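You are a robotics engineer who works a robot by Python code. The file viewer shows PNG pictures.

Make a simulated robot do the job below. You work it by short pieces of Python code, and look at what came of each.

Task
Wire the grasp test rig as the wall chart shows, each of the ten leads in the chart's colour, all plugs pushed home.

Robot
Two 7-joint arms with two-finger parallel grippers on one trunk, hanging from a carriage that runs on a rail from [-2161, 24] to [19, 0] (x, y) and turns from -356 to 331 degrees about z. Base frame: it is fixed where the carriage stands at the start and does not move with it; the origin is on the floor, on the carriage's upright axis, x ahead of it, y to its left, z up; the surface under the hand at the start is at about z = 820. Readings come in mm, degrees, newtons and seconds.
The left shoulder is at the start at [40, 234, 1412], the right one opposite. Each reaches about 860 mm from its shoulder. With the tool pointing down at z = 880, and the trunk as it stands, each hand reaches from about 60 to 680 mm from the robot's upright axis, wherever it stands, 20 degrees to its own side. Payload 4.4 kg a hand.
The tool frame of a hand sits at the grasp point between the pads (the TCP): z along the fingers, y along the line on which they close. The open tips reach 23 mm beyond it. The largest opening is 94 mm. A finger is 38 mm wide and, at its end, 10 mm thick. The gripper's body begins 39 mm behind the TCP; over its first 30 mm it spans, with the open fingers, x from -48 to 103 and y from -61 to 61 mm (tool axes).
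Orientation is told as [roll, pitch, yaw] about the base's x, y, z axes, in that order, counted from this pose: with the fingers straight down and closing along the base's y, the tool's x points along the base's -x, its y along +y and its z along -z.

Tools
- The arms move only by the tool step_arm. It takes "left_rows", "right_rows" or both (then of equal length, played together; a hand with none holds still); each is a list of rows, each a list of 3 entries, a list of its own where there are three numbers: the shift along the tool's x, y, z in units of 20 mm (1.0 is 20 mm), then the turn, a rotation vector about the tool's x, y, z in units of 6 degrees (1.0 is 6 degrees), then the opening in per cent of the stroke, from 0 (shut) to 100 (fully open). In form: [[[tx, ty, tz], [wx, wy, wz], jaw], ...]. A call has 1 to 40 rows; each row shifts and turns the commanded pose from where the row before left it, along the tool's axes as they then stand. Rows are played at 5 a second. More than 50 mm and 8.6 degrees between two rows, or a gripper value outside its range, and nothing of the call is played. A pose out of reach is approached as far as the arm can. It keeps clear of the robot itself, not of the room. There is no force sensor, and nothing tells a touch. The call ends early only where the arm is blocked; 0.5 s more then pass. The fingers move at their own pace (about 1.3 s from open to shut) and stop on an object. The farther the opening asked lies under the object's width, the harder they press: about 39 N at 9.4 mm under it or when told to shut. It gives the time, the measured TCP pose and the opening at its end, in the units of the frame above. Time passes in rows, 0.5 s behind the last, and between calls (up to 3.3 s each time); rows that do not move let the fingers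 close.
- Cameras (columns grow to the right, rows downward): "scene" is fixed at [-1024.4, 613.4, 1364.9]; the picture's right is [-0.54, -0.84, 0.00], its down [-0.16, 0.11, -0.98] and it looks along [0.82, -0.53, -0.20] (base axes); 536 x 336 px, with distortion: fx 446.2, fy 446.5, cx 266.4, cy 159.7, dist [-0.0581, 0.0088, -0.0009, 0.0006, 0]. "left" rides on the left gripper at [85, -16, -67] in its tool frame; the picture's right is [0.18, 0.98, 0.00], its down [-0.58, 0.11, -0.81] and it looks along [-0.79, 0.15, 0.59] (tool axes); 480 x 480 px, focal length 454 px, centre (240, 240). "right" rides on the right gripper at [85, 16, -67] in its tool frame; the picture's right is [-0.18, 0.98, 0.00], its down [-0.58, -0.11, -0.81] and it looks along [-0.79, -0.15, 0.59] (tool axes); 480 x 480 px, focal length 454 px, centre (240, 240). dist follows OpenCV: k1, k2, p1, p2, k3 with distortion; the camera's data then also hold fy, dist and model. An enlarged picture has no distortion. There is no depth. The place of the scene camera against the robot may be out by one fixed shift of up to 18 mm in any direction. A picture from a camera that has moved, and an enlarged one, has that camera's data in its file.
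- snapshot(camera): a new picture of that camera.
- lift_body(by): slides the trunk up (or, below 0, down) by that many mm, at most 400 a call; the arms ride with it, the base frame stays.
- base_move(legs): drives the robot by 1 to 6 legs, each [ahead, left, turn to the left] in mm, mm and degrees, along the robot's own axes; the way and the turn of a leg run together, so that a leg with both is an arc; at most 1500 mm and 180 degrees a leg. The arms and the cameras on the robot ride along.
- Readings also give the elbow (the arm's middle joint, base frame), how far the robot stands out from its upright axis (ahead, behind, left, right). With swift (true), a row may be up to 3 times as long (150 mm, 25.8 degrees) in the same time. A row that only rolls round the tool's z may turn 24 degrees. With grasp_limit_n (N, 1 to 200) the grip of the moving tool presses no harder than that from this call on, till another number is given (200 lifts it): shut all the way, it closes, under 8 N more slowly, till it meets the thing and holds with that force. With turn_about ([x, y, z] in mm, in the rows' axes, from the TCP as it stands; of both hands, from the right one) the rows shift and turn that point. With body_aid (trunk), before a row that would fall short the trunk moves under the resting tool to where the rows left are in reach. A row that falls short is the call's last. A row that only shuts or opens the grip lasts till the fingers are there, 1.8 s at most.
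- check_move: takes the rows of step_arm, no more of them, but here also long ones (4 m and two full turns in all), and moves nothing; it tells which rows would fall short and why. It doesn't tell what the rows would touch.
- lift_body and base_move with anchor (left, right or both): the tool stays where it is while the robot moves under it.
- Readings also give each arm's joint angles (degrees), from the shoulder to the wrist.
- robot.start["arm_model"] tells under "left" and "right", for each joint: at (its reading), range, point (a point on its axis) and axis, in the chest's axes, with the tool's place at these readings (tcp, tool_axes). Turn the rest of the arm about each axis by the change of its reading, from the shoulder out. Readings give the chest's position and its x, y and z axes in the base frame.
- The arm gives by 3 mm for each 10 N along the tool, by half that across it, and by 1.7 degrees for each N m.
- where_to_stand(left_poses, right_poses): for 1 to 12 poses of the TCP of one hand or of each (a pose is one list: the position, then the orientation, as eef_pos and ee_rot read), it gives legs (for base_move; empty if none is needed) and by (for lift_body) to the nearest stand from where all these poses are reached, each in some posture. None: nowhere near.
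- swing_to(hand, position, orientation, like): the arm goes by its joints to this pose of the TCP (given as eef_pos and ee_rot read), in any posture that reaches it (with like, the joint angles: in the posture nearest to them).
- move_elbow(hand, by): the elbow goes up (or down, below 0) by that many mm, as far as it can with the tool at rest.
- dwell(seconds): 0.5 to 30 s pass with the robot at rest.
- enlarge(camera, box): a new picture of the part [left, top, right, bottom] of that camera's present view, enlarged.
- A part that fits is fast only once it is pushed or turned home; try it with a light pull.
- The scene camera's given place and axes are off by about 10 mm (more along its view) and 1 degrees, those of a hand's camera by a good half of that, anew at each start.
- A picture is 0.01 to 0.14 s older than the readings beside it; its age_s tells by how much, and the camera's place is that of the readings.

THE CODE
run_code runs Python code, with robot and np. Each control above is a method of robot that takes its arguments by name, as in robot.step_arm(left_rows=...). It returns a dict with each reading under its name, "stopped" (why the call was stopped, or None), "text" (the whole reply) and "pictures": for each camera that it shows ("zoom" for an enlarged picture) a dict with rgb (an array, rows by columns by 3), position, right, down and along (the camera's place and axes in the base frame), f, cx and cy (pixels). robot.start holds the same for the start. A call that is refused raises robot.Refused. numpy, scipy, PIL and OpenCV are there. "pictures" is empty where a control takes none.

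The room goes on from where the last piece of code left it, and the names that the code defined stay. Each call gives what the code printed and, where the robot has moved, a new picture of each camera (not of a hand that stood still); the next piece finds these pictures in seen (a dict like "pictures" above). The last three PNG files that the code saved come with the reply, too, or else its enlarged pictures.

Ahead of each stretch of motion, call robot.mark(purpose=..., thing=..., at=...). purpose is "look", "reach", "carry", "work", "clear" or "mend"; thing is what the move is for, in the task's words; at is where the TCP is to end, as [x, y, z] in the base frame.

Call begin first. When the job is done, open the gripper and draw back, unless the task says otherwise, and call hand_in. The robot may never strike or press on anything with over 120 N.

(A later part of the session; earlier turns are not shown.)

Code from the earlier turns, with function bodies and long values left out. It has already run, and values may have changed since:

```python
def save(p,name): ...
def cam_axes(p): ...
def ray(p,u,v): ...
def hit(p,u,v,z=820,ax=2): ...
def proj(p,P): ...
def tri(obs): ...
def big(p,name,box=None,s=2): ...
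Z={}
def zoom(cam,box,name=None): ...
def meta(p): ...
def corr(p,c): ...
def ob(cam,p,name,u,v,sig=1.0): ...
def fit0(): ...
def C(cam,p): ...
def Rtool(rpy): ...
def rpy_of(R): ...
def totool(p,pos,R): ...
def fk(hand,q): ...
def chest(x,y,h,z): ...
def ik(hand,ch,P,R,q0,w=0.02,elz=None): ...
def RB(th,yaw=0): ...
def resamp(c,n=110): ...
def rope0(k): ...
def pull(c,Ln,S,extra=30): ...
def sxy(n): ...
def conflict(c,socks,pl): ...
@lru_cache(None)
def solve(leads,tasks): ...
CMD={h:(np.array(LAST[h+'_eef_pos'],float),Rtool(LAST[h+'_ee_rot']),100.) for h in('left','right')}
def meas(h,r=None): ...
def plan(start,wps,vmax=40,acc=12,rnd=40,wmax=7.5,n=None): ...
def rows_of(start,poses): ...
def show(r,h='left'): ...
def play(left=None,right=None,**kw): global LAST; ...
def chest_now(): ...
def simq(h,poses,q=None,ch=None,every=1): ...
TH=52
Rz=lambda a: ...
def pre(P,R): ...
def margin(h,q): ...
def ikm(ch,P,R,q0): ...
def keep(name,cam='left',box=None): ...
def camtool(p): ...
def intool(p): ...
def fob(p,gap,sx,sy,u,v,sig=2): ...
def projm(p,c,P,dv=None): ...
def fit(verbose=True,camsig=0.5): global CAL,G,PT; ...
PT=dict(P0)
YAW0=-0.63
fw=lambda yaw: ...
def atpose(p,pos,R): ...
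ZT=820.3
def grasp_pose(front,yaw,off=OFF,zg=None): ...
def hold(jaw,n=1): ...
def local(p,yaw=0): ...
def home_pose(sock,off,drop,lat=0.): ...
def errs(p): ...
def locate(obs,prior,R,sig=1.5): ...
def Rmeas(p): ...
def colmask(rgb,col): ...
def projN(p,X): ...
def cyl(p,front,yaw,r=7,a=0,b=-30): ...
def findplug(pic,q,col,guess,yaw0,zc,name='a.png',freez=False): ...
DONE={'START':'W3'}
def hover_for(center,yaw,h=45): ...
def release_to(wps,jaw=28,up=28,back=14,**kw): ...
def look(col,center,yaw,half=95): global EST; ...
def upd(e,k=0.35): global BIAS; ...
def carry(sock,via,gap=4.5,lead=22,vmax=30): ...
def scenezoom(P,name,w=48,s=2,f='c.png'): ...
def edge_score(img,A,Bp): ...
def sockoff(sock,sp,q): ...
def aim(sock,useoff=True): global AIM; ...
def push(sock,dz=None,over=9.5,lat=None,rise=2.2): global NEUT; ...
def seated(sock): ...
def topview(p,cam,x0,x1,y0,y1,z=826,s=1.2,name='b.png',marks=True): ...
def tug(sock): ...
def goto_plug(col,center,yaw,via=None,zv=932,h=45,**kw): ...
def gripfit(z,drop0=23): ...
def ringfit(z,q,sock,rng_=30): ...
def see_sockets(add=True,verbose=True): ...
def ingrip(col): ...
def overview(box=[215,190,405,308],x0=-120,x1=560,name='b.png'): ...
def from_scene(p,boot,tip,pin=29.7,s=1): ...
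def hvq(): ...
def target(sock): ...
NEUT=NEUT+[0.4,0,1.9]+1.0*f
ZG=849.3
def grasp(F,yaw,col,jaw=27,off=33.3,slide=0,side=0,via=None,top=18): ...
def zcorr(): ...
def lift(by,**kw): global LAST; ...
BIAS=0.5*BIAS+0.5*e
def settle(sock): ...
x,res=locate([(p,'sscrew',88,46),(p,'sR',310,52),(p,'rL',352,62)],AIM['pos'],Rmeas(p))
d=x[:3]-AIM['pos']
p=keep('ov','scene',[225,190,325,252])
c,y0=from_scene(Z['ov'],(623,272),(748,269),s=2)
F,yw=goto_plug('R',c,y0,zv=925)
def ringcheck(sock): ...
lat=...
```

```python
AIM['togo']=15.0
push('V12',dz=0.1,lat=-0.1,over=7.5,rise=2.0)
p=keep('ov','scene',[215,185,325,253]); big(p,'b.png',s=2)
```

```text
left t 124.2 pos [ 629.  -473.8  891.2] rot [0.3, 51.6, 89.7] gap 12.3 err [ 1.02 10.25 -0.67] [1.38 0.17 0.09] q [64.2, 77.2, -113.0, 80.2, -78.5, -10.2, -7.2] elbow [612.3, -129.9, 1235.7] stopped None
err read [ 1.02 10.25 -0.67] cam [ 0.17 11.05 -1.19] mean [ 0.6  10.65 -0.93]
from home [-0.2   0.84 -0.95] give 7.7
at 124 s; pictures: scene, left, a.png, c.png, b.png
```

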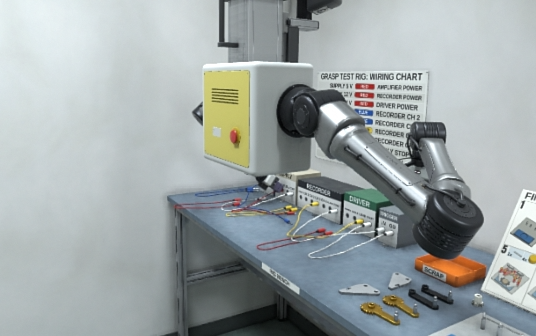

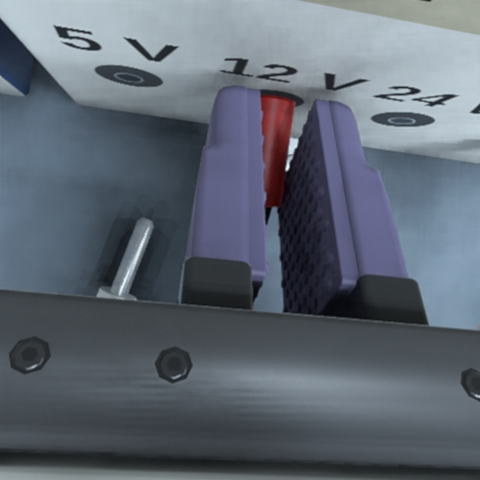

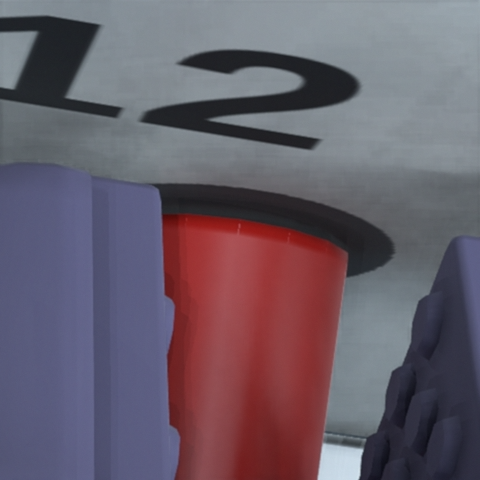

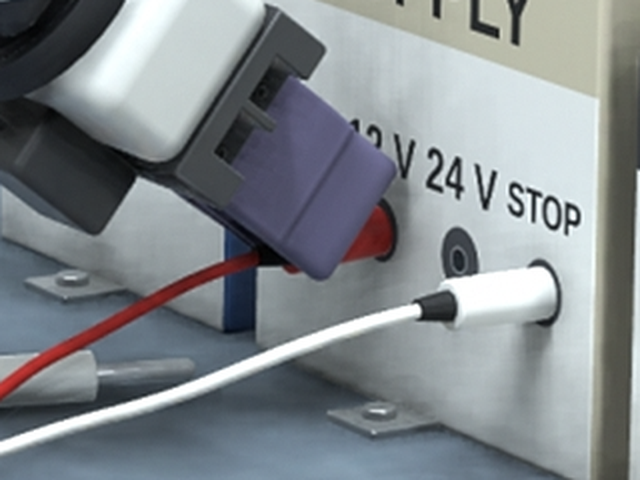

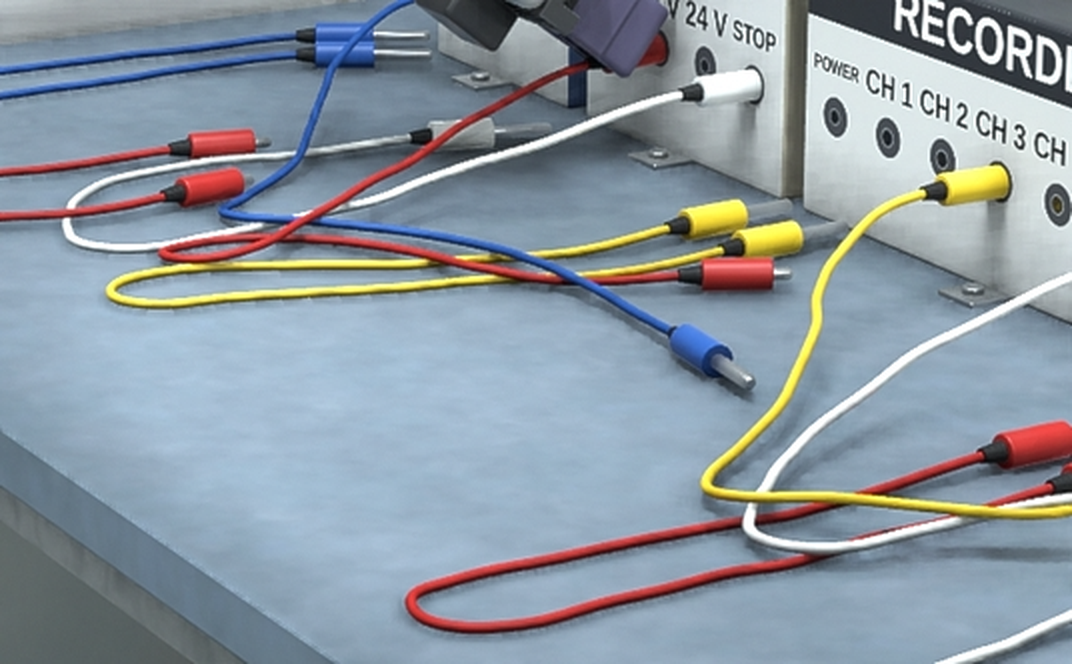

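```python
p0,R,_=CMD['left']; T=p0+[0,0,2.0]
robot.mark(purpose='work',thing='red lead plug into SUPPLY 12 V',at=NEUT.tolist())
play(left=[(p0+[0,0,1],R,0),(T,R,0)]); NEUT=NEUT+[0,0,1.3]
seated('V12')
```

```text
left t 124.6 pos [ 629.  -473.9  891.5] rot [0.2, 51.4, 89.7] gap 12.3 err [ 1.02 10.15 -2.37] [1.58 0.11 0.17] q [64.3, 77.2, -113.0, 80.3, -77.9, -10.0, -7.8] elbow [609.6, -130.5, 1234.0] stopped None
err read [ 1.02 10.15 -2.37] cam [-0.23 10.84 -1.97] mean [ 0.4  10.49 -2.17]
from home [-0.39  0.68 -0.2 ] give 7.5
at 125 s; pictures: scene, a.png, c.png
```

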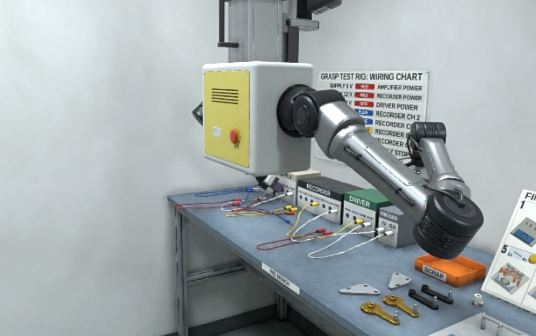

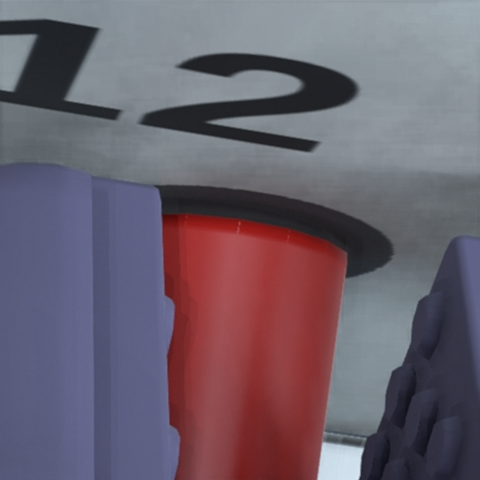

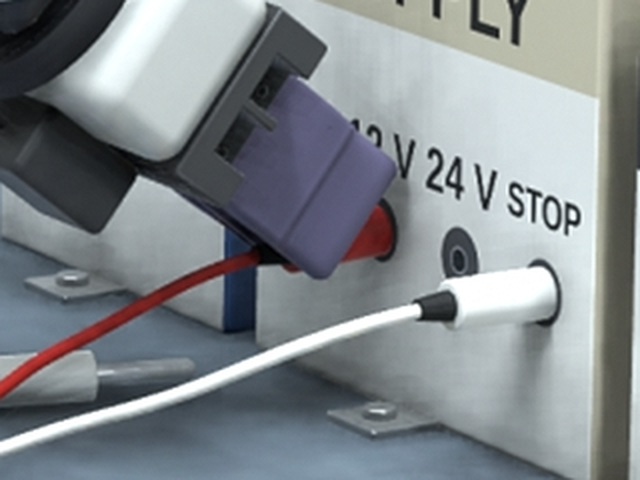

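```python
p0,R,_=CMD['left']; f=fw(YAW0); up=np.array([0,0,2.5])
robot.mark(purpose='work',thing='red lead plug into SUPPLY 12 V',at=NEUT.tolist())
play(left=[(p0-3*f+0.5*up,R,0),(p0-6*f+up,R,0),(p0-6*f+up,R,0),(p0-3*f+up,R,0),(p0+up,R,0)]); NEUT=NEUT+[0,0,2.0]
seated('V12')
```

```text
left t 126.0 pos [ 628.3 -474.   892.4] rot [0.3, 51.6, 89.7] gap 12.3 err [ 0.32 10.05 -3.97] [1.38 0.17 0.09] q [64.4, 77.6, -112.7, 80.7, -77.7, -9.9, -8.2] elbow [610.0, -129.5, 1237.6] stopped None
err read [ 0.32 10.05 -3.97] cam [-0.64 11.05 -3.16] mean [-0.16 10.55 -3.57]
from home [-0.95  0.74  0.91] give 7.6
at 126 s; pictures: scene, left, a.png, c.png
```

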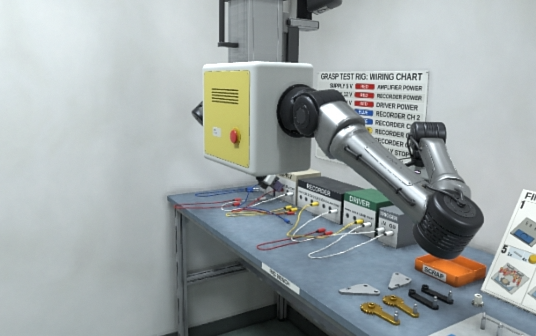

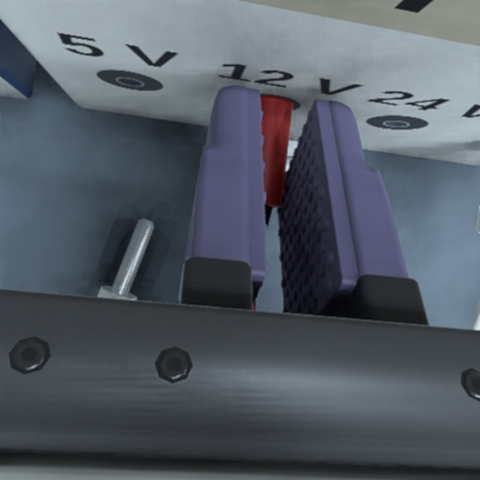

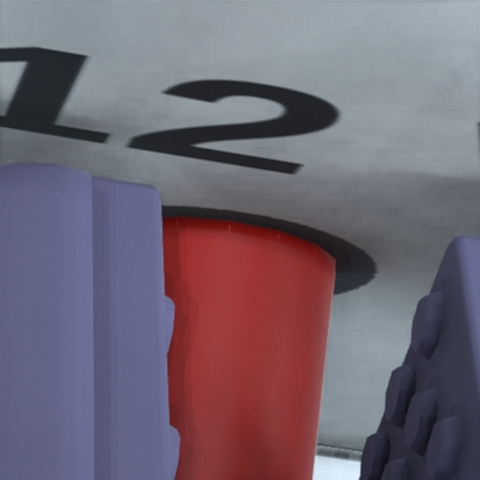

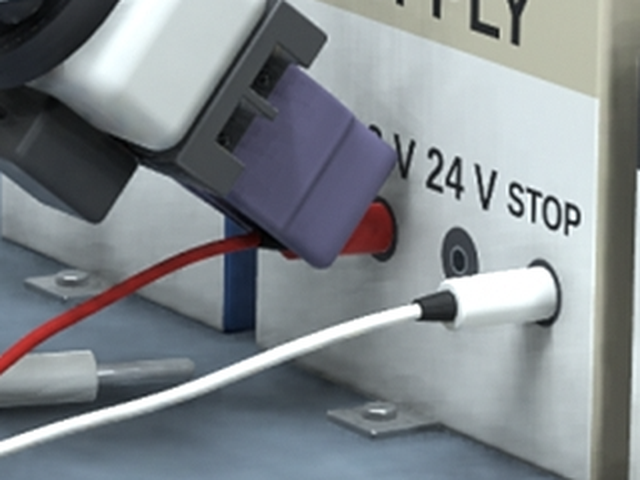

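```python
DONE['V12']='R2'
tug('V12')
p2=keep('ov2','scene',[190,175,350,275]); topview(p2,'scene',120,800,-520,-60,name='b.png',s=1.4)
p=keep('ov','scene',[232,192,312,242]); big(p,'a.png',s=2)
```

```text
left t 127.0 pos [ 628.1 -474.   892.3] rot [0.0, 51.7, 89.6] gap 12.3 err [ 0.01 -0.45 -1.09] [ 0.3  -0.    0.23] q [64.3, 77.8, -113.0, 81.2, -74.5, -10.3, -11.4] elbow [609.1, -127.7, 1236.0] stopped None
err read [ 0.01 -0.45 -1.09] cam [ 1.03 -0.31  0.96] mean [ 0.52 -0.38 -0.07]
after pull, from home [-0.15  0.31  1.43]
at 127 s; pictures: scene, t.png, b.png, a.png
```

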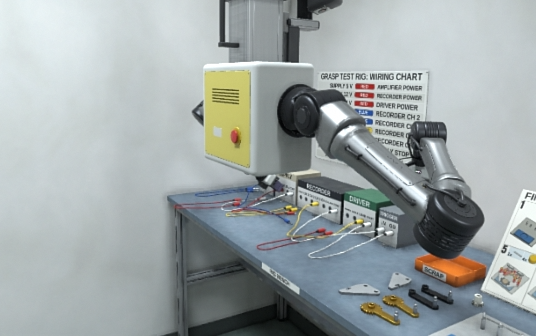

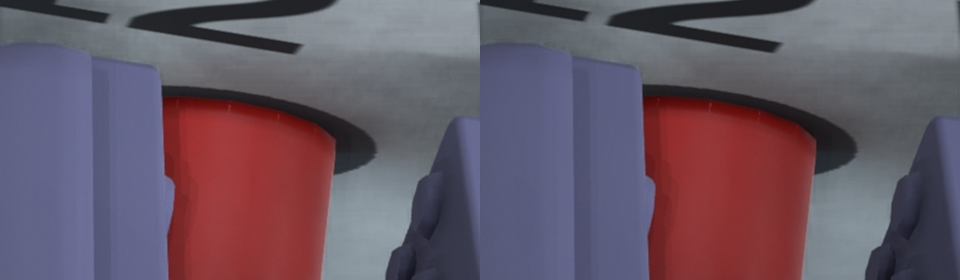

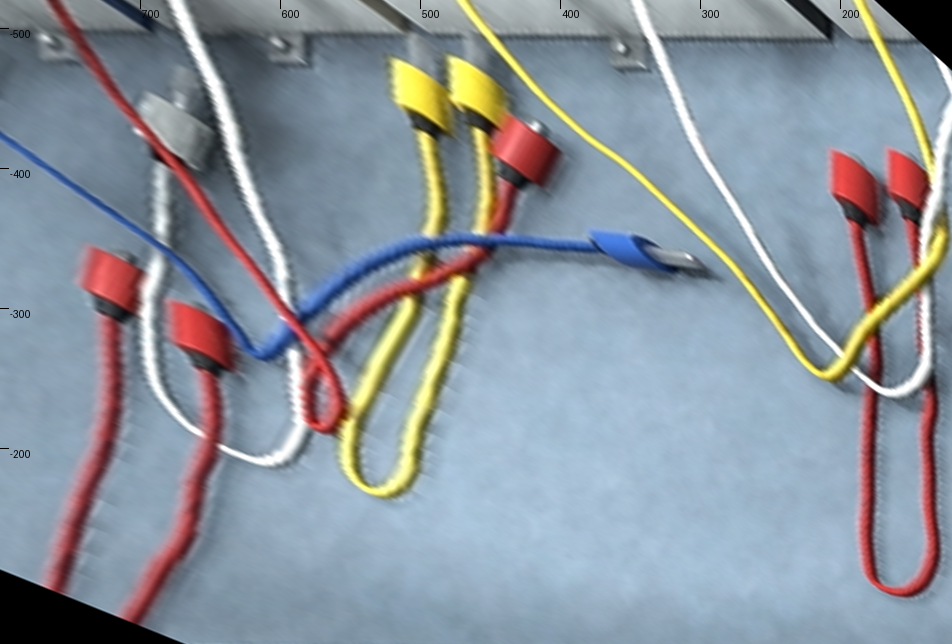

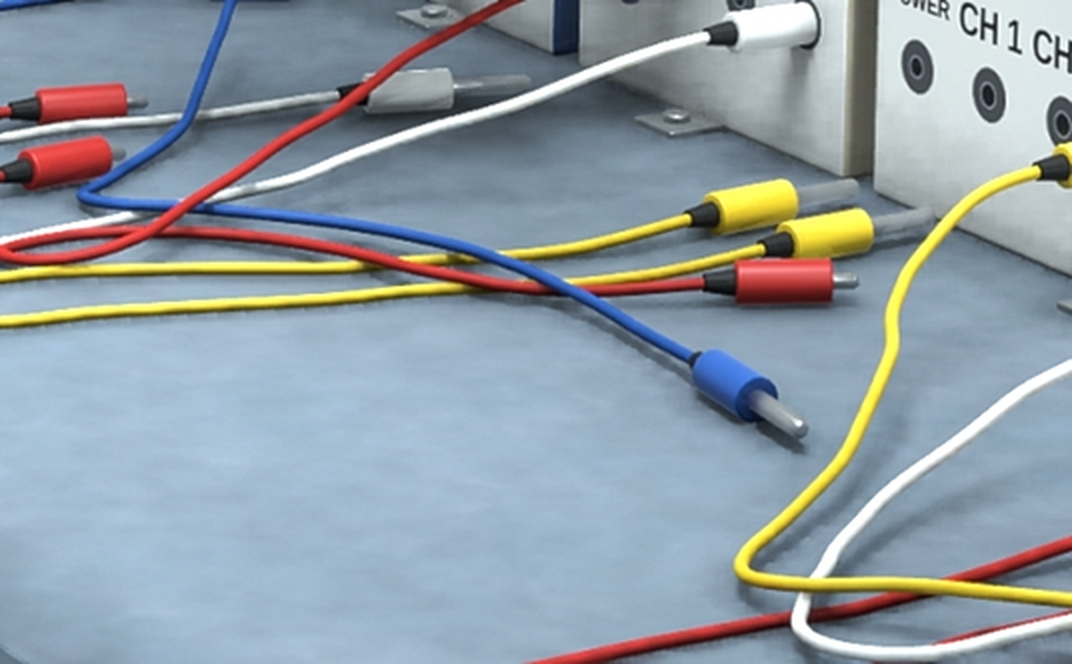

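```python
c,y0=from_scene(Z['ov'],(705,283),(859,281),s=2)
cB,yB=from_scene(Z['ov'],(693,358),(807,433),s=2)
THING='red lead, second plug'
F,yw=goto_plug('R',c,y0,zv=928)
```

```text
centre [ 421.11 -410.06  827.3 ] yaw -27.5 len 48.5
centre [ 346.75 -338.82  827.3 ] yaw -98.0 len 75.4
left t 130.9 pos [ 430.1 -393.2  892.5] rot [0.2, 51.8, 62.5] gap 51.4 err [ 0.22 -1.19  0.1 ] [ 0.23  0.02 -0.17] q [64.8, 80.0, -119.8, 109.6, -63.2, -15.5, -45.8] elbow [617.8, -115.5, 1246.6] stopped None
err read [ 0.22 -1.19  0.1 ] cam [ 0.3  -0.32 -0.41] mean [ 0.26 -0.75 -0.16]
plug front [ 416.3  -425.32  827.3 ] yaw -26.2 grow -0.15 inl 1.00
at 131 s; pictures: scene, left, a.png
```

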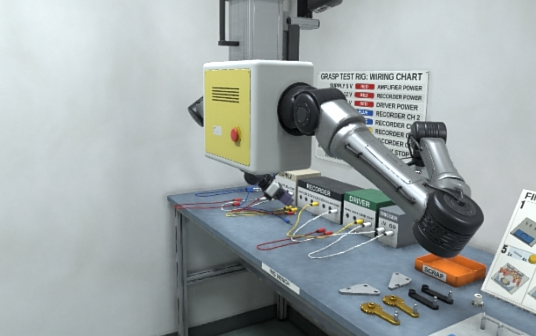

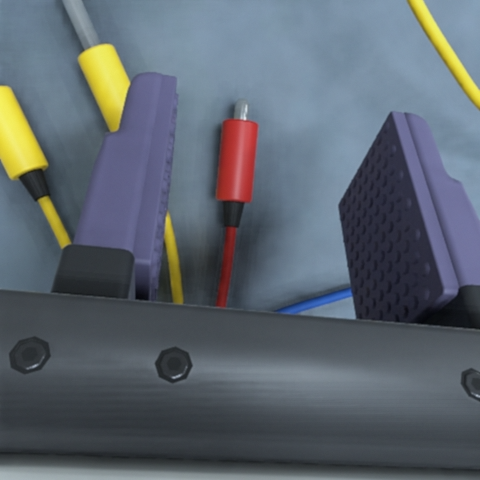

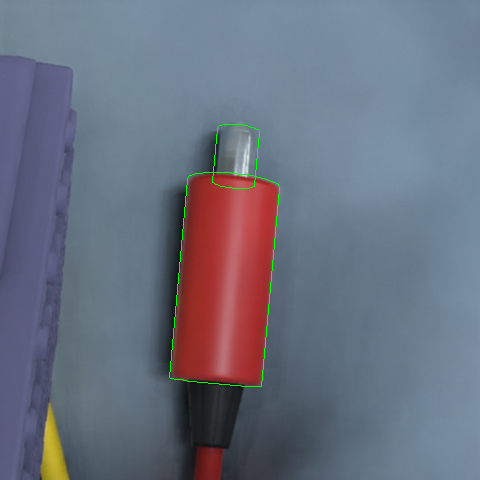

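```python
_plan=plan
def plan(start,wps,**kw):
    ps=_plan(start,wps,**kw); js=sorted({float(w[2]) for w in wps})
    out=[]; seq=[float(start[2])]+[float(w[2]) for w in wps]
    cur=seq[0]
    for p,R,j in ps:   # change the opening only in clear steps
        nxt=seq[-1] if len(js)==1 else min(js,key=lambda a:abs(a-j))
        if abs(nxt-cur)>3.5: cur=nxt
        out.append((p,R,cur))
    return out
def grasp(F,yaw,col,jaw=26,off=33.3,slide=0,side=0,via=None):
    upd(EST[0])
    gp,gR=grasp_pose(F,yaw,off,ZG); gp=gp-BIAS; f=fw(yaw); s=np.cross([0,0,1],f)
    robot.mark(purpose='reach',thing=THING,at=gp.tolist())
    if slide or side: w=[(gp-slide*f+side*s+[0,0,20],gR,jaw,22,8),(gp-slide*f+side*s+[0,0,1.2],gR,jaw,12,3),(gp,gR,jaw,8)]
    else: w=[(gp+[0,0,20],gR,jaw,16,8),(gp,gR,jaw,10)]
    if via: w=[(gp+np.array(v[0],float),gR,*v[1:]) for v in via]+w[-1:]
    play(left=plan(CMD['left'],w,acc=8)+[(gp,gR,0)])
    return ingrip(col)
def goto_plug(col,center,yaw,via=None,zv=930,h=45,jaw=40,**kw):
    hv,hR=hover_for(center,yaw,h); hv=hv-BIAS; p=CMD['left'][0]
    robot.mark(purpose='reach',thing=THING,at=hv.tolist())
    if via is None:
        d=hv-p; via=[(np.r_[(p+0.3*d)[:2]+[0,10],zv],RB(TH,YAW0+0.3*(yaw-YAW0)),jaw,40,40),(np.r_[(p+0.85*d)[:2],zv],RB(TH,YAW0+0.85*(yaw-YAW0)),jaw,40,30)]
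    play(left=release_to(via+[(hv,hR,jaw,28)],acc=10,**kw))
    return look(col,center,yaw)
if grasp(F-[0.8,0,0],yw,'R',jaw=25):
    THING='red lead plug'; p0,R0_,_=CMD['left']
    carry('RPOW',[(p0+[12,-6,42],RB(TH,-18),0,22,22)],lead=20); print(zcorr()); lat=ringcheck('RPOW')
```

```text
left t 133.3 pos [ 429.3 -395.7  849. ] rot [0.1, 51.9, 64.1] gap 11.7 err [-0.3  -0.32  0.88] [0.12 0.01 0.21] q [58.5, 74.4, -118.5, 103.1, -69.1, -20.7, -38.3] elbow [601.8, -136.8, 1215.5] stopped None
err read [-0.3  -0.32  0.88] cam [0.08 0.13 1.18] mean [-0.11 -0.1   1.03]
{'off': 32.16, 'drop': 22.5, 'col': 'R', 'pin': 8.5, 'gap': 11.7, 'side': 20.2}
left t 135.4 pos [ 481.8 -459.8  891.3] rot [0.3, 51.9, 89.8] gap 11.9 err [-1.42  0.52 -0.01] [0.1  0.18 0.19] q [69.2, 74.0, -120.6, 103.5, -24.7, -30.8, -60.6] elbow [603.1, -153.2, 1238.0] stopped None
err read [-1.42  0.52 -0.01] cam [-1.65  0.75  1.71] mean [-1.54  0.63  0.85]
aim lat -2.14 togo 13.67 dz(read) -0.33 dz(scene) -0.53 tilt -0.9 ring offset [0.25 0.5 ] 71
-1.0870988779925201
ring seen at [-0.7   0.18  0.  ] score 51 scale 1.00 -> lat -1.44 togo 13.49
at 135 s; pictures: scene, left, b.png, c.png, a.png
```

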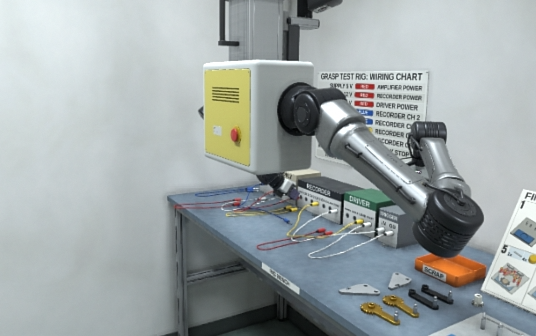

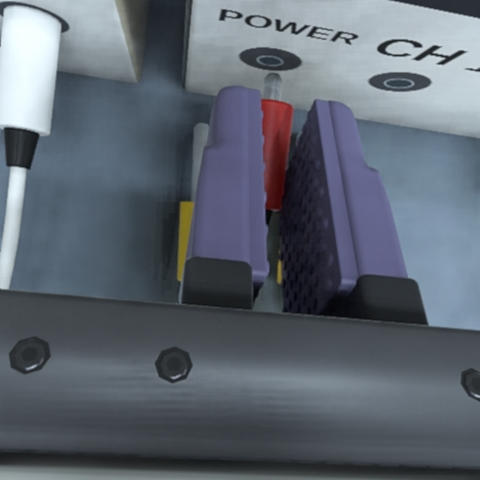

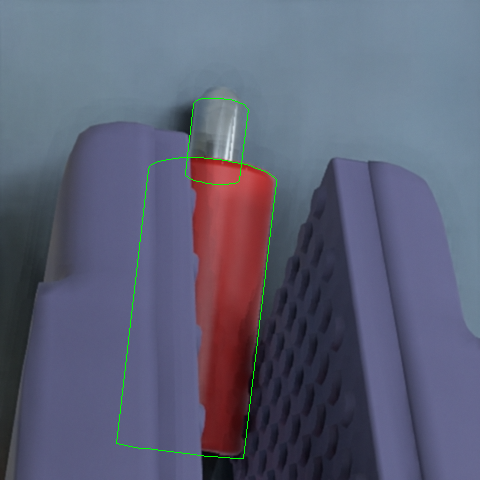

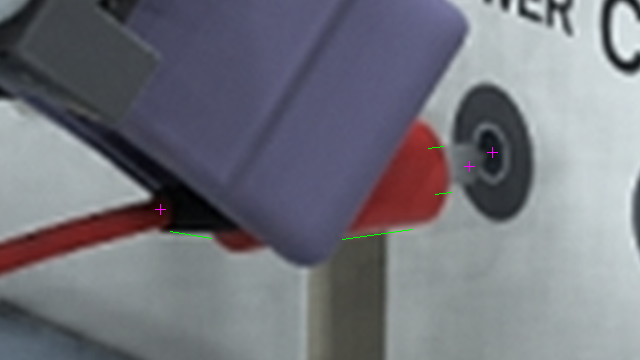

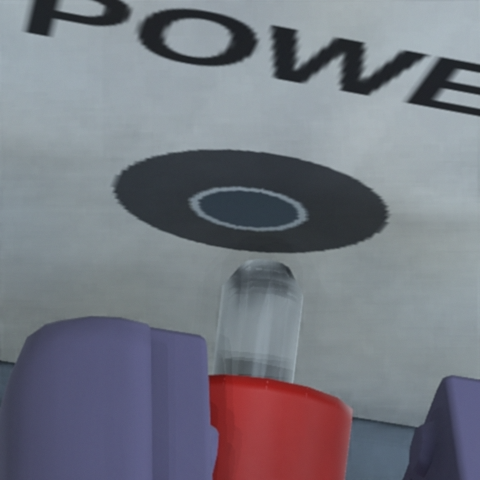

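```python
push('RPOW',dz=-0.8,lat=-1.3,over=7.5,rise=2.8)
p=keep('ov','scene',[232,192,312,242]); big(p,'b.png',s=2)
```

```text
left t 137.0 pos [ 482.8 -472.4  892.3] rot [0.0, 52.0, 89.3] gap 11.9 err [-1.48  9.11 -2.5 ] [ 0.98 -0.01 -0.07] q [69.8, 72.7, -120.0, 101.3, -23.4, -29.2, -61.4] elbow [601.6, -160.2, 1234.8] stopped None
err read [-1.48  9.11 -2.5 ] cam [-1.32  9.94 -0.54] mean [-1.4   9.52 -1.52]
from home [-0.79  1.4   0.79] give 8.9
at 137 s; pictures: scene, left, a.png, c.png, b.png
```

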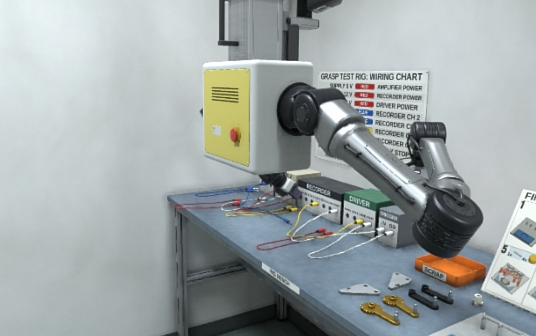

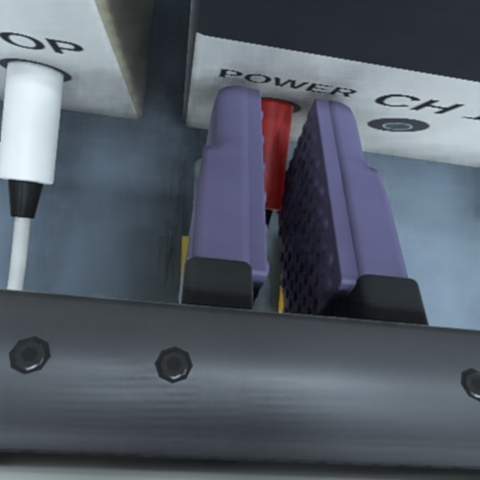

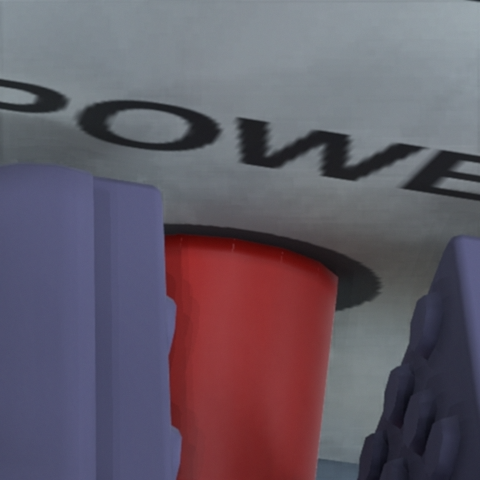

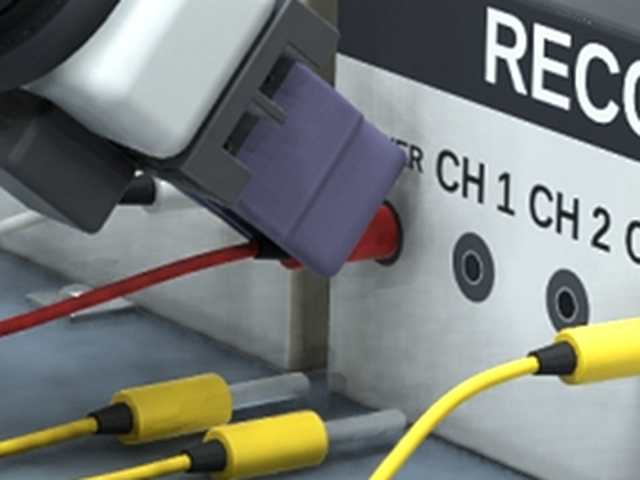

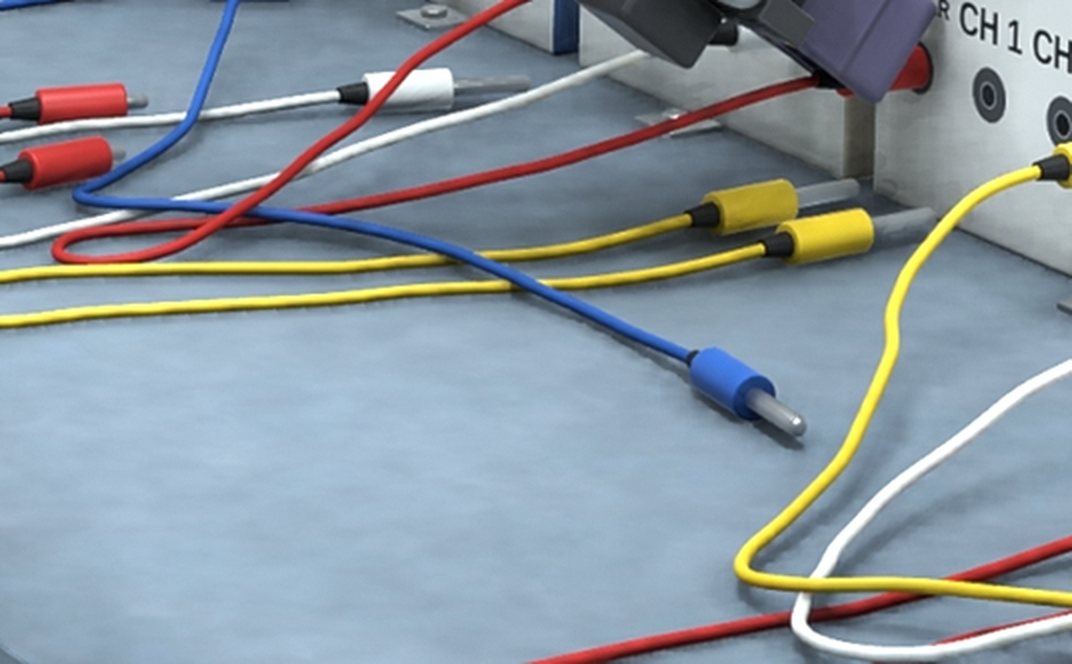

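```python
DONE['RPOW']='R2'
cB,yB=from_scene(Z['ov'],(692,357),(804,428),s=2)
hv,hR=hover_for(cB,yB,47); hv=hv-BIAS; p=CMD['left'][0]
via=[(np.array([450,-410,935.]),RB(TH,-30),40,40,40),(hv+[10,-5,35],RB(TH,yB+15),40,40,25)]
test=release_to(via+[(hv,hR,40,28)],acc=10,wmax=8.3); q=simq('left',test,every=4)
gp=hv-[0,0,47]; T=target('CH2')-36*fw(YAW0)
back=plan((hv,hR,40),[(gp,hR,0,20,0),(gp+[10,-10,60],RB(TH,-70),0),(T+[0,25,25],RB(TH,0),0),(T,RB(TH,0),0)],wmax=8.3); print('back'); simq('left',back,q=q,every=5)
print(len(test),len(back)); print(robot.check_move(left_rows=rows_of(CMD['left'],test+back[2::3][:20]))['text'])
```

```text
centre [ 347.66 -339.48  827.3 ] yaw -97.2 len 72.0
0 [ 484. -482.  895.] [  70.   72. -119.  100.  -24.  -29.  -60.] 0.0 [ 597. -162. 1234.]
4 [ 474. -450.  927.] [  73.   79. -120.  108.  -27.  -22.  -67.] 0.0 [ 613. -121. 1255.]
8 [ 432. -395.  934.] [  96.   82. -146.  109. -143.  -11.   28.] 0.4 [ 617. -109. 1279.]
12 [ 387. -355.  930.] [  89.   74. -146.  105. -163.  -29.   28.] 35.5 [ 605. -153. 1270.]
16 [ 368. -342.  898.] [  82.   64. -146.   96. -163.  -40.   18.] 57.2 [ 579. -209. 1246.]
17 [ 368. -342.  895.] [  81.   63. -146.   96. -163.  -40.   17.] 58.2 [ 577. -212. 1244.]
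back
0 [ 368. -342.  889.] [  81.   63. -146.   95. -163.  -41.   17.] 55.8 [ 575. -214. 1241.]
5 [ 375. -350.  890.] [  85.   69. -146.  101. -163.  -29.   27.] 18.7 [ 594. -181. 1258.]
10 [ 390. -380.  913.] [  78.   79. -132.  115.  -68.  -13.  -46.] 0.6 [ 613. -119. 1258.]
15 [ 404. -420.  909.] [  82.   69. -139.  118.  -22.  -49.  -59.] 0.0 [ 592. -184. 1253.]
17 [ 404. -436.  892.] [  80.   66. -138.  114.  -22.  -48.  -56.] 0.0 [ 582. -202. 1245.]
18 18
every row is in reach
at 137 s; pictures: scene
```

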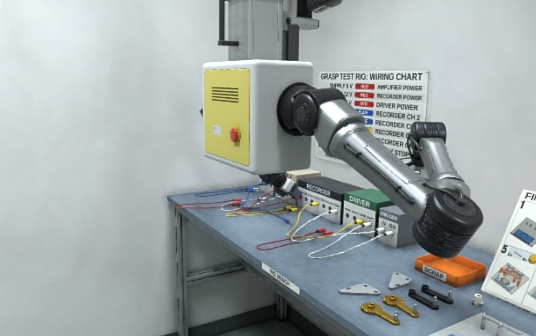

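```python
tug('RPOW')
THING='blue lead, second plug'
test=release_to(via+[(hv,hR,40,28)],acc=10,wmax=7.0)
t=robot.check_move(left_rows=rows_of(CMD['left'],test+[(hv-[0,0,47],hR,26)]))['text']; print(t)
if t.startswith('every'):
    robot.mark(purpose='reach',thing=THING,at=hv.tolist())
    play(left=test); F,yw=look('B',cB,yB)
```

```text
left t 137.9 pos [ 482.4 -472.3  892.4] rot [-0.1, 52.0, 89.6] gap 11.9 err [-2.   -1.29  0.09] [-0.   -0.06  0.31] q [69.4, 72.9, -119.9, 101.8, -23.4, -30.0, -61.4] elbow [600.8, -159.4, 1233.5] stopped None
err read [-2.   -1.29  0.09] cam [-2.79 -2.15  1.14] mean [-2.4  -1.72  0.61]
after pull, from home [-1.67  0.65  0.43]
every row is in reach
left t 144.0 pos [ 366.2 -341.5  895.8] rot [0.1, 52.4, -6.8] gap 37.9 err [-1.4   0.49  0.68] [0.11 0.39 0.27] q [15.0, 70.7, -49.6, 99.5, -56.0, 58.5, -102.6] elbow [597.2, -95.9, 1162.6] stopped None
err read [-1.4   0.49  0.68] cam [-1.33  0.41  2.05] mean [-1.36  0.45  1.37]
plug front [ 350.57 -363.71  827.3 ] yaw -8.0 grow -0.61 inl 0.49
at 144 s; pictures: scene, left, t.png, a.png
```

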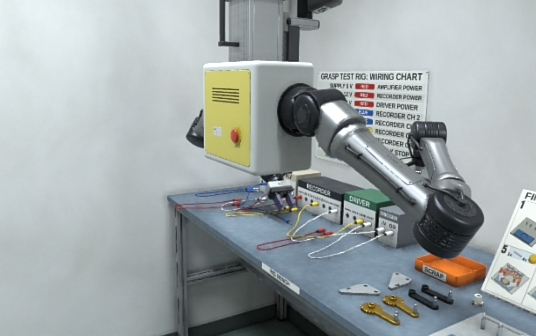

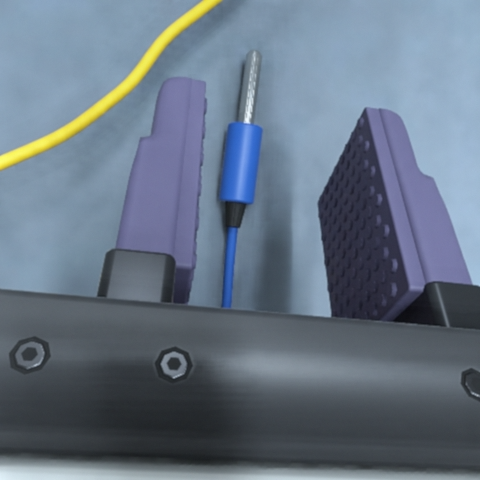

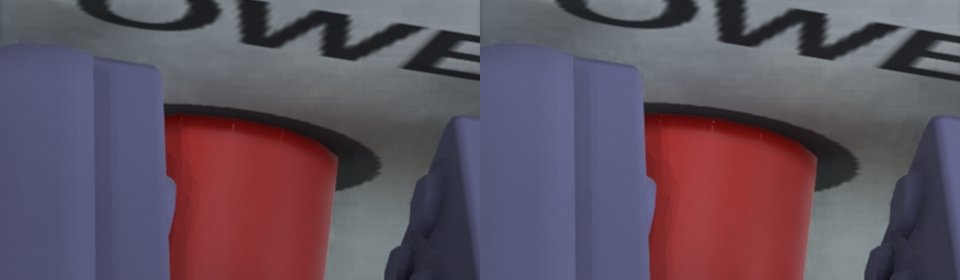

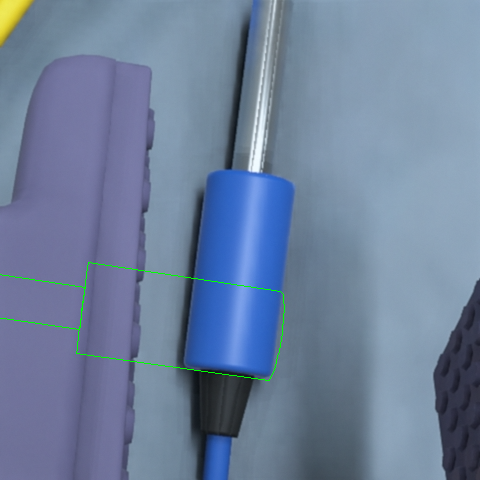

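```python
def manual(fl,fr,rl,rr):
    q=hvq(); H=[hit(q,*uv,ZT+7) for uv in(fl,fr,rl,rr)]; a=(H[0]+H[1])/2; b=(H[2]+H[3])/2; d=a-b; yaw=np.degrees(np.arctan2(d[0],-d[1])); F=(a+b)/2+15*fw(yaw)
    print('front',F,'yaw %.1f len %.1f'%(yaw,np.linalg.norm(d))); return F,yaw
F,yw=manual((207,174),(295,185),(184,367),(272,378))
ok=grasp(F,yw,'B',jaw=28); print(ok)
p0,R0_,_=CMD['left']; R=RB(TH,YAW0); T=target('CH2')-(29.7+4.5)*fw(YAW0)-BIAS
via=[(p0+[22,-6,66],RB(TH,-78),0,25,30),(np.array([412,-398,925.]),RB(TH,-12),0,25,25)]
lp=plan(CMD['left'],via+[(T-20*fw(YAW0),R,0,25,15),(T,R,0,12)],acc=9,vmax=30); print(len(lp))
print(robot.check_move(left_rows=rows_of(CMD['left'],lp+[(T+45*fw(YAW0),R,0)]))['text'])
```

```text
front [ 330.53 -337.51  827.3 ] yaw -97.2 len 30.1
left t 146.4 pos [ 362.7 -341.   850.3] rot [0.4, 52.2, -6.6] gap 12.6 err [-0.95  0.79  2.25] [0.27 0.17 0.26] q [14.1, 65.5, -50.9, 93.2, -58.3, 58.4, -105.9] elbow [583.5, -100.0, 1127.6] stopped None
err read [-0.95  0.79  2.25] cam [-1.35  2.04  1.79] mean [-1.15  1.41  2.02]
{'off': 32.0, 'drop': 23.1, 'col': 'B', 'pin': 29.7, 'gap': 12.6, 'side': 21.0}
True
20
every row is in reach
at 146 s; pictures: scene, left, b.png
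```

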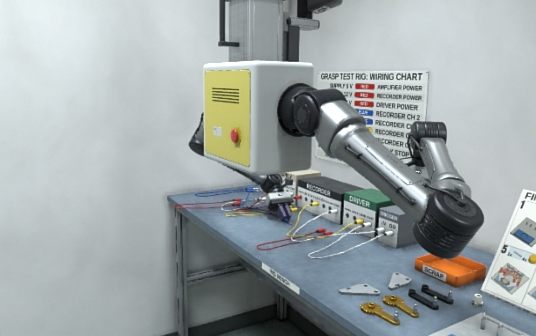

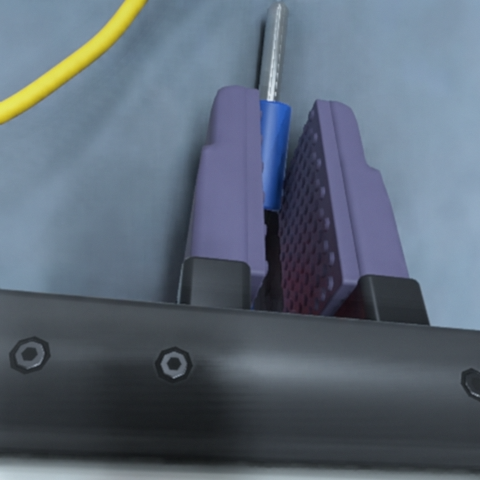

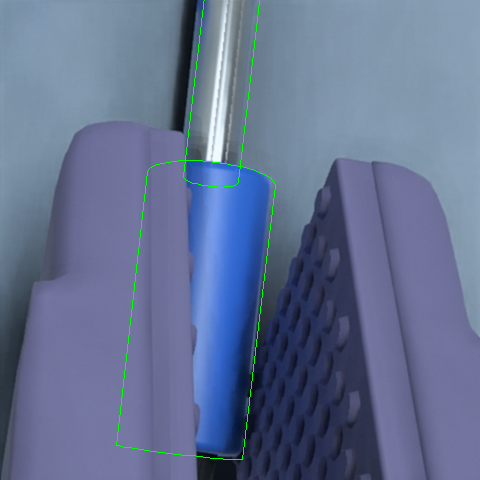

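```python
THING='blue lead plug'
robot.mark(purpose='carry',thing='blue lead plug to RECORDER CH 2',at=T.tolist())
play(left=lp); ingrip('B'); aim('CH2'); print(zcorr())
```

```text
left t 151.0 pos [ 404.8 -438.   892.2] rot [-0.1, 51.8, 89.6] gap 12.6 err [0.65 0.53 0.35] [ 0.2  -0.06  0.31] q [42.7, 72.3, -90.7, 114.0, -14.7, -42.2, -79.3] elbow [596.6, -136.4, 1189.5] stopped None
err read [0.65 0.53 0.35] cam [-1.8   0.35  2.  ] mean [-0.57  0.44  1.18]
{'off': 32.16, 'drop': 23.55, 'col': 'B', 'pin': 29.7, 'gap': 12.6, 'side': 21.6}
err read [0.65 0.53 0.35] cam [-1.8   0.35  2.  ] mean [-0.57  0.44  1.18]
aim lat -0.49 togo 34.35 dz(read) -0.52 dz(scene) -2.67 tilt -0.9 ring offset [-0.5 -5. ] 61
-2.705710492670083
at 151 s; pictures: scene, left, b.png, c.png
```

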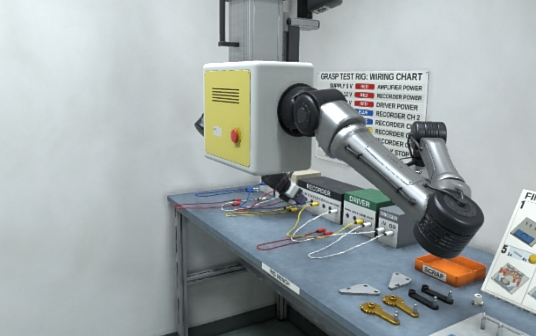

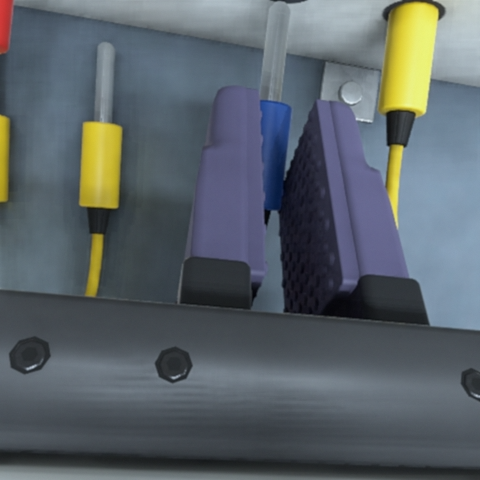

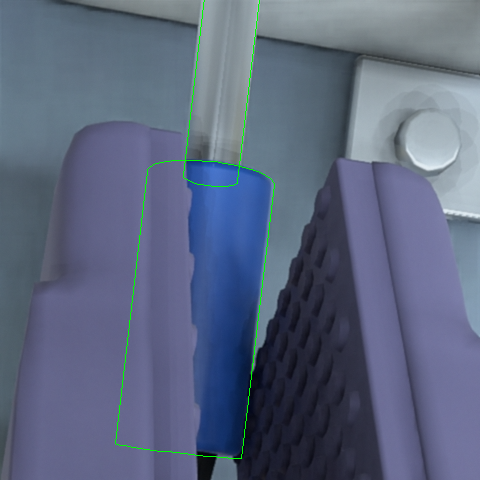

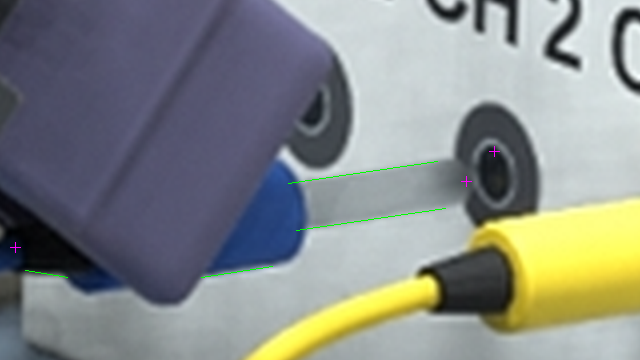

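```python
_sockoff=sockoff
def sockoff(sock,sp,q):
    o,s=_sockoff(sock,sp,q)
    return (o,s) if np.abs(o).max()<=1.6 else (np.array([0,0.4]),s)
aim('CH2'); print(zcorr())
if abs(AIM['dzs'])<1.2:
    push('CH2',dz=zcorr(),over=8)
    p=keep('ov','scene',[225,188,335,256]); big(p,'b.png',s=2)
```

```text
err read [0.65 0.53 0.35] cam [-1.8   0.35  2.  ] mean [-0.57  0.44  1.18]
aim lat -0.49 togo 34.35 dz(read) -0.52 dz(scene) 0.03 tilt 0.0 ring offset [0.  0.4] 61
-0.950710492670084
left t 153.1 pos [ 403.1 -471.7  893.1] rot [0.2, 51.9, 89.5] gap 12.6 err [-1.07  9.18 -1.92] [ 1.11  0.11 -0.03] q [45.8, 69.1, -90.1, 109.0, -9.8, -39.4, -83.0] elbow [587.8, -155.1, 1183.9] stopped None
err read [-1.07  9.18 -1.92] cam [-0.89  9.46 -0.83] mean [-0.98  9.32 -1.37]
from home [-0.5   0.88  0.1 ] give 8.9
at 153 s; pictures: scene, left, a.png, c.png, b.png
```

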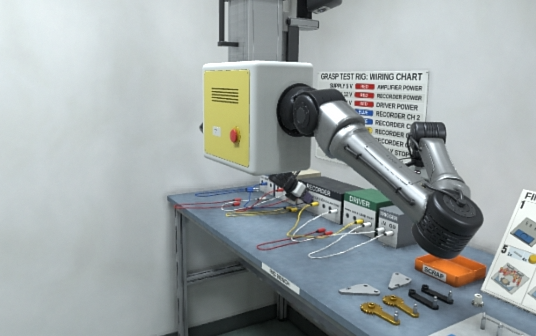

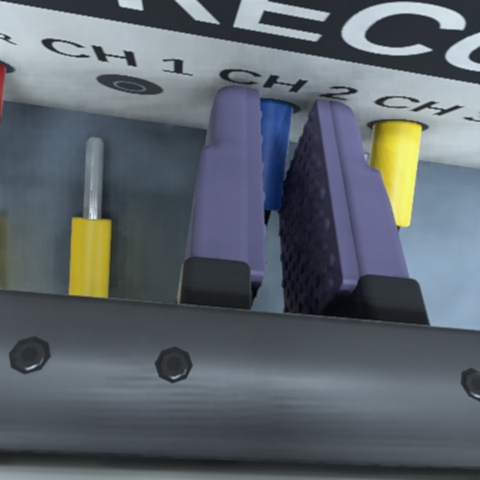

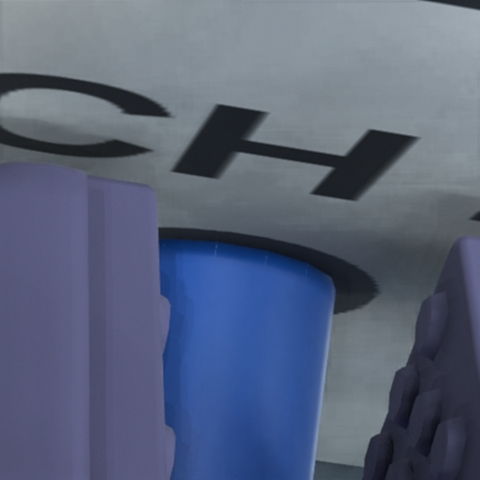

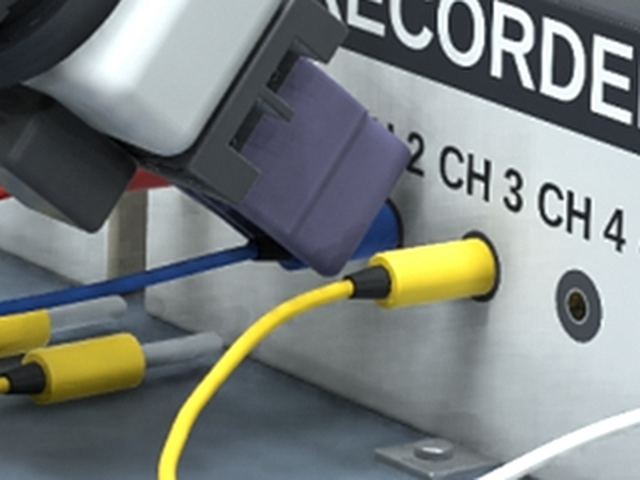

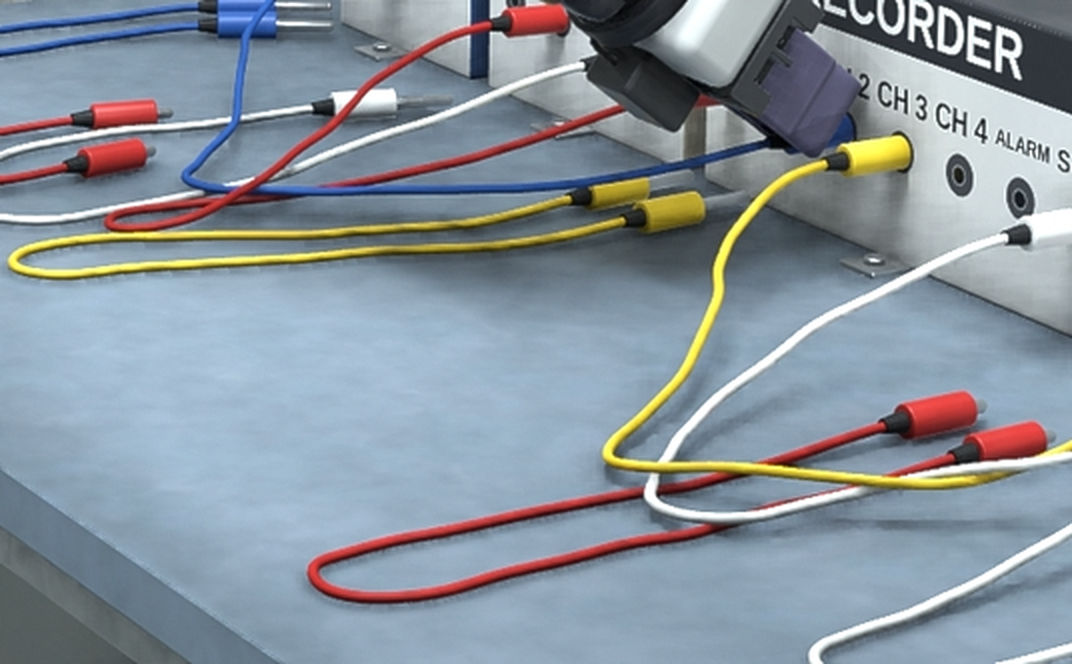

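```python
DONE['CH2']='B2'
c,y0=from_scene(Z['ov'],(952,459),(1055,435),s=2); cA,yA=from_scene(Z['ov'],(883,427),(986,405),s=2)
tug('CH2')
THING='red lead for SUPPLY 24 V - DRIVER POWER'
F,yw=goto_plug('R',c,y0,zv=930,h=52)
```

```text
centre [ 146.6 -383.6  827.3] yaw 1.2 len 49.8
centre [ 186.5  -383.16  827.3 ] yaw -0.1 len 49.4
left t 154.0 pos [ 403.  -471.7  893.3] rot [0.4, 51.9, 89.9] gap 12.6 err [-1.3  -1.82  0.3 ] [0.1  0.25 0.22] q [45.3, 69.3, -89.9, 109.4, -10.2, -39.8, -82.5] elbow [591.5, -152.1, 1179.4] stopped None
err read [-1.3  -1.82  0.3 ] cam [-1.13 -1.38  0.34] mean [-1.21 -1.6   0.32]
after pull, from home [-0.61  0.97 -0.23]
left t 157.7 pos [ 146.  -363.5  902. ] rot [0.2, 51.9, 91.2] gap 37.6 err [-0.26 -0.48  1.95] [ 0.1   0.13 -0.12] q [38.7, 39.9, -95.4, 127.4, -16.6, -89.4, -84.7] elbow [463.3, -228.6, 1052.8] stopped None
err read [-0.26 -0.48  1.95] cam [-0.04 -0.07  3.24] mean [-0.15 -0.28  2.59]
plug front [ 147.28 -399.96  827.3 ] yaw 0.8 grow -0.14 inl 1.00
at 158 s; pictures: scene, left, t.png, a.png
```

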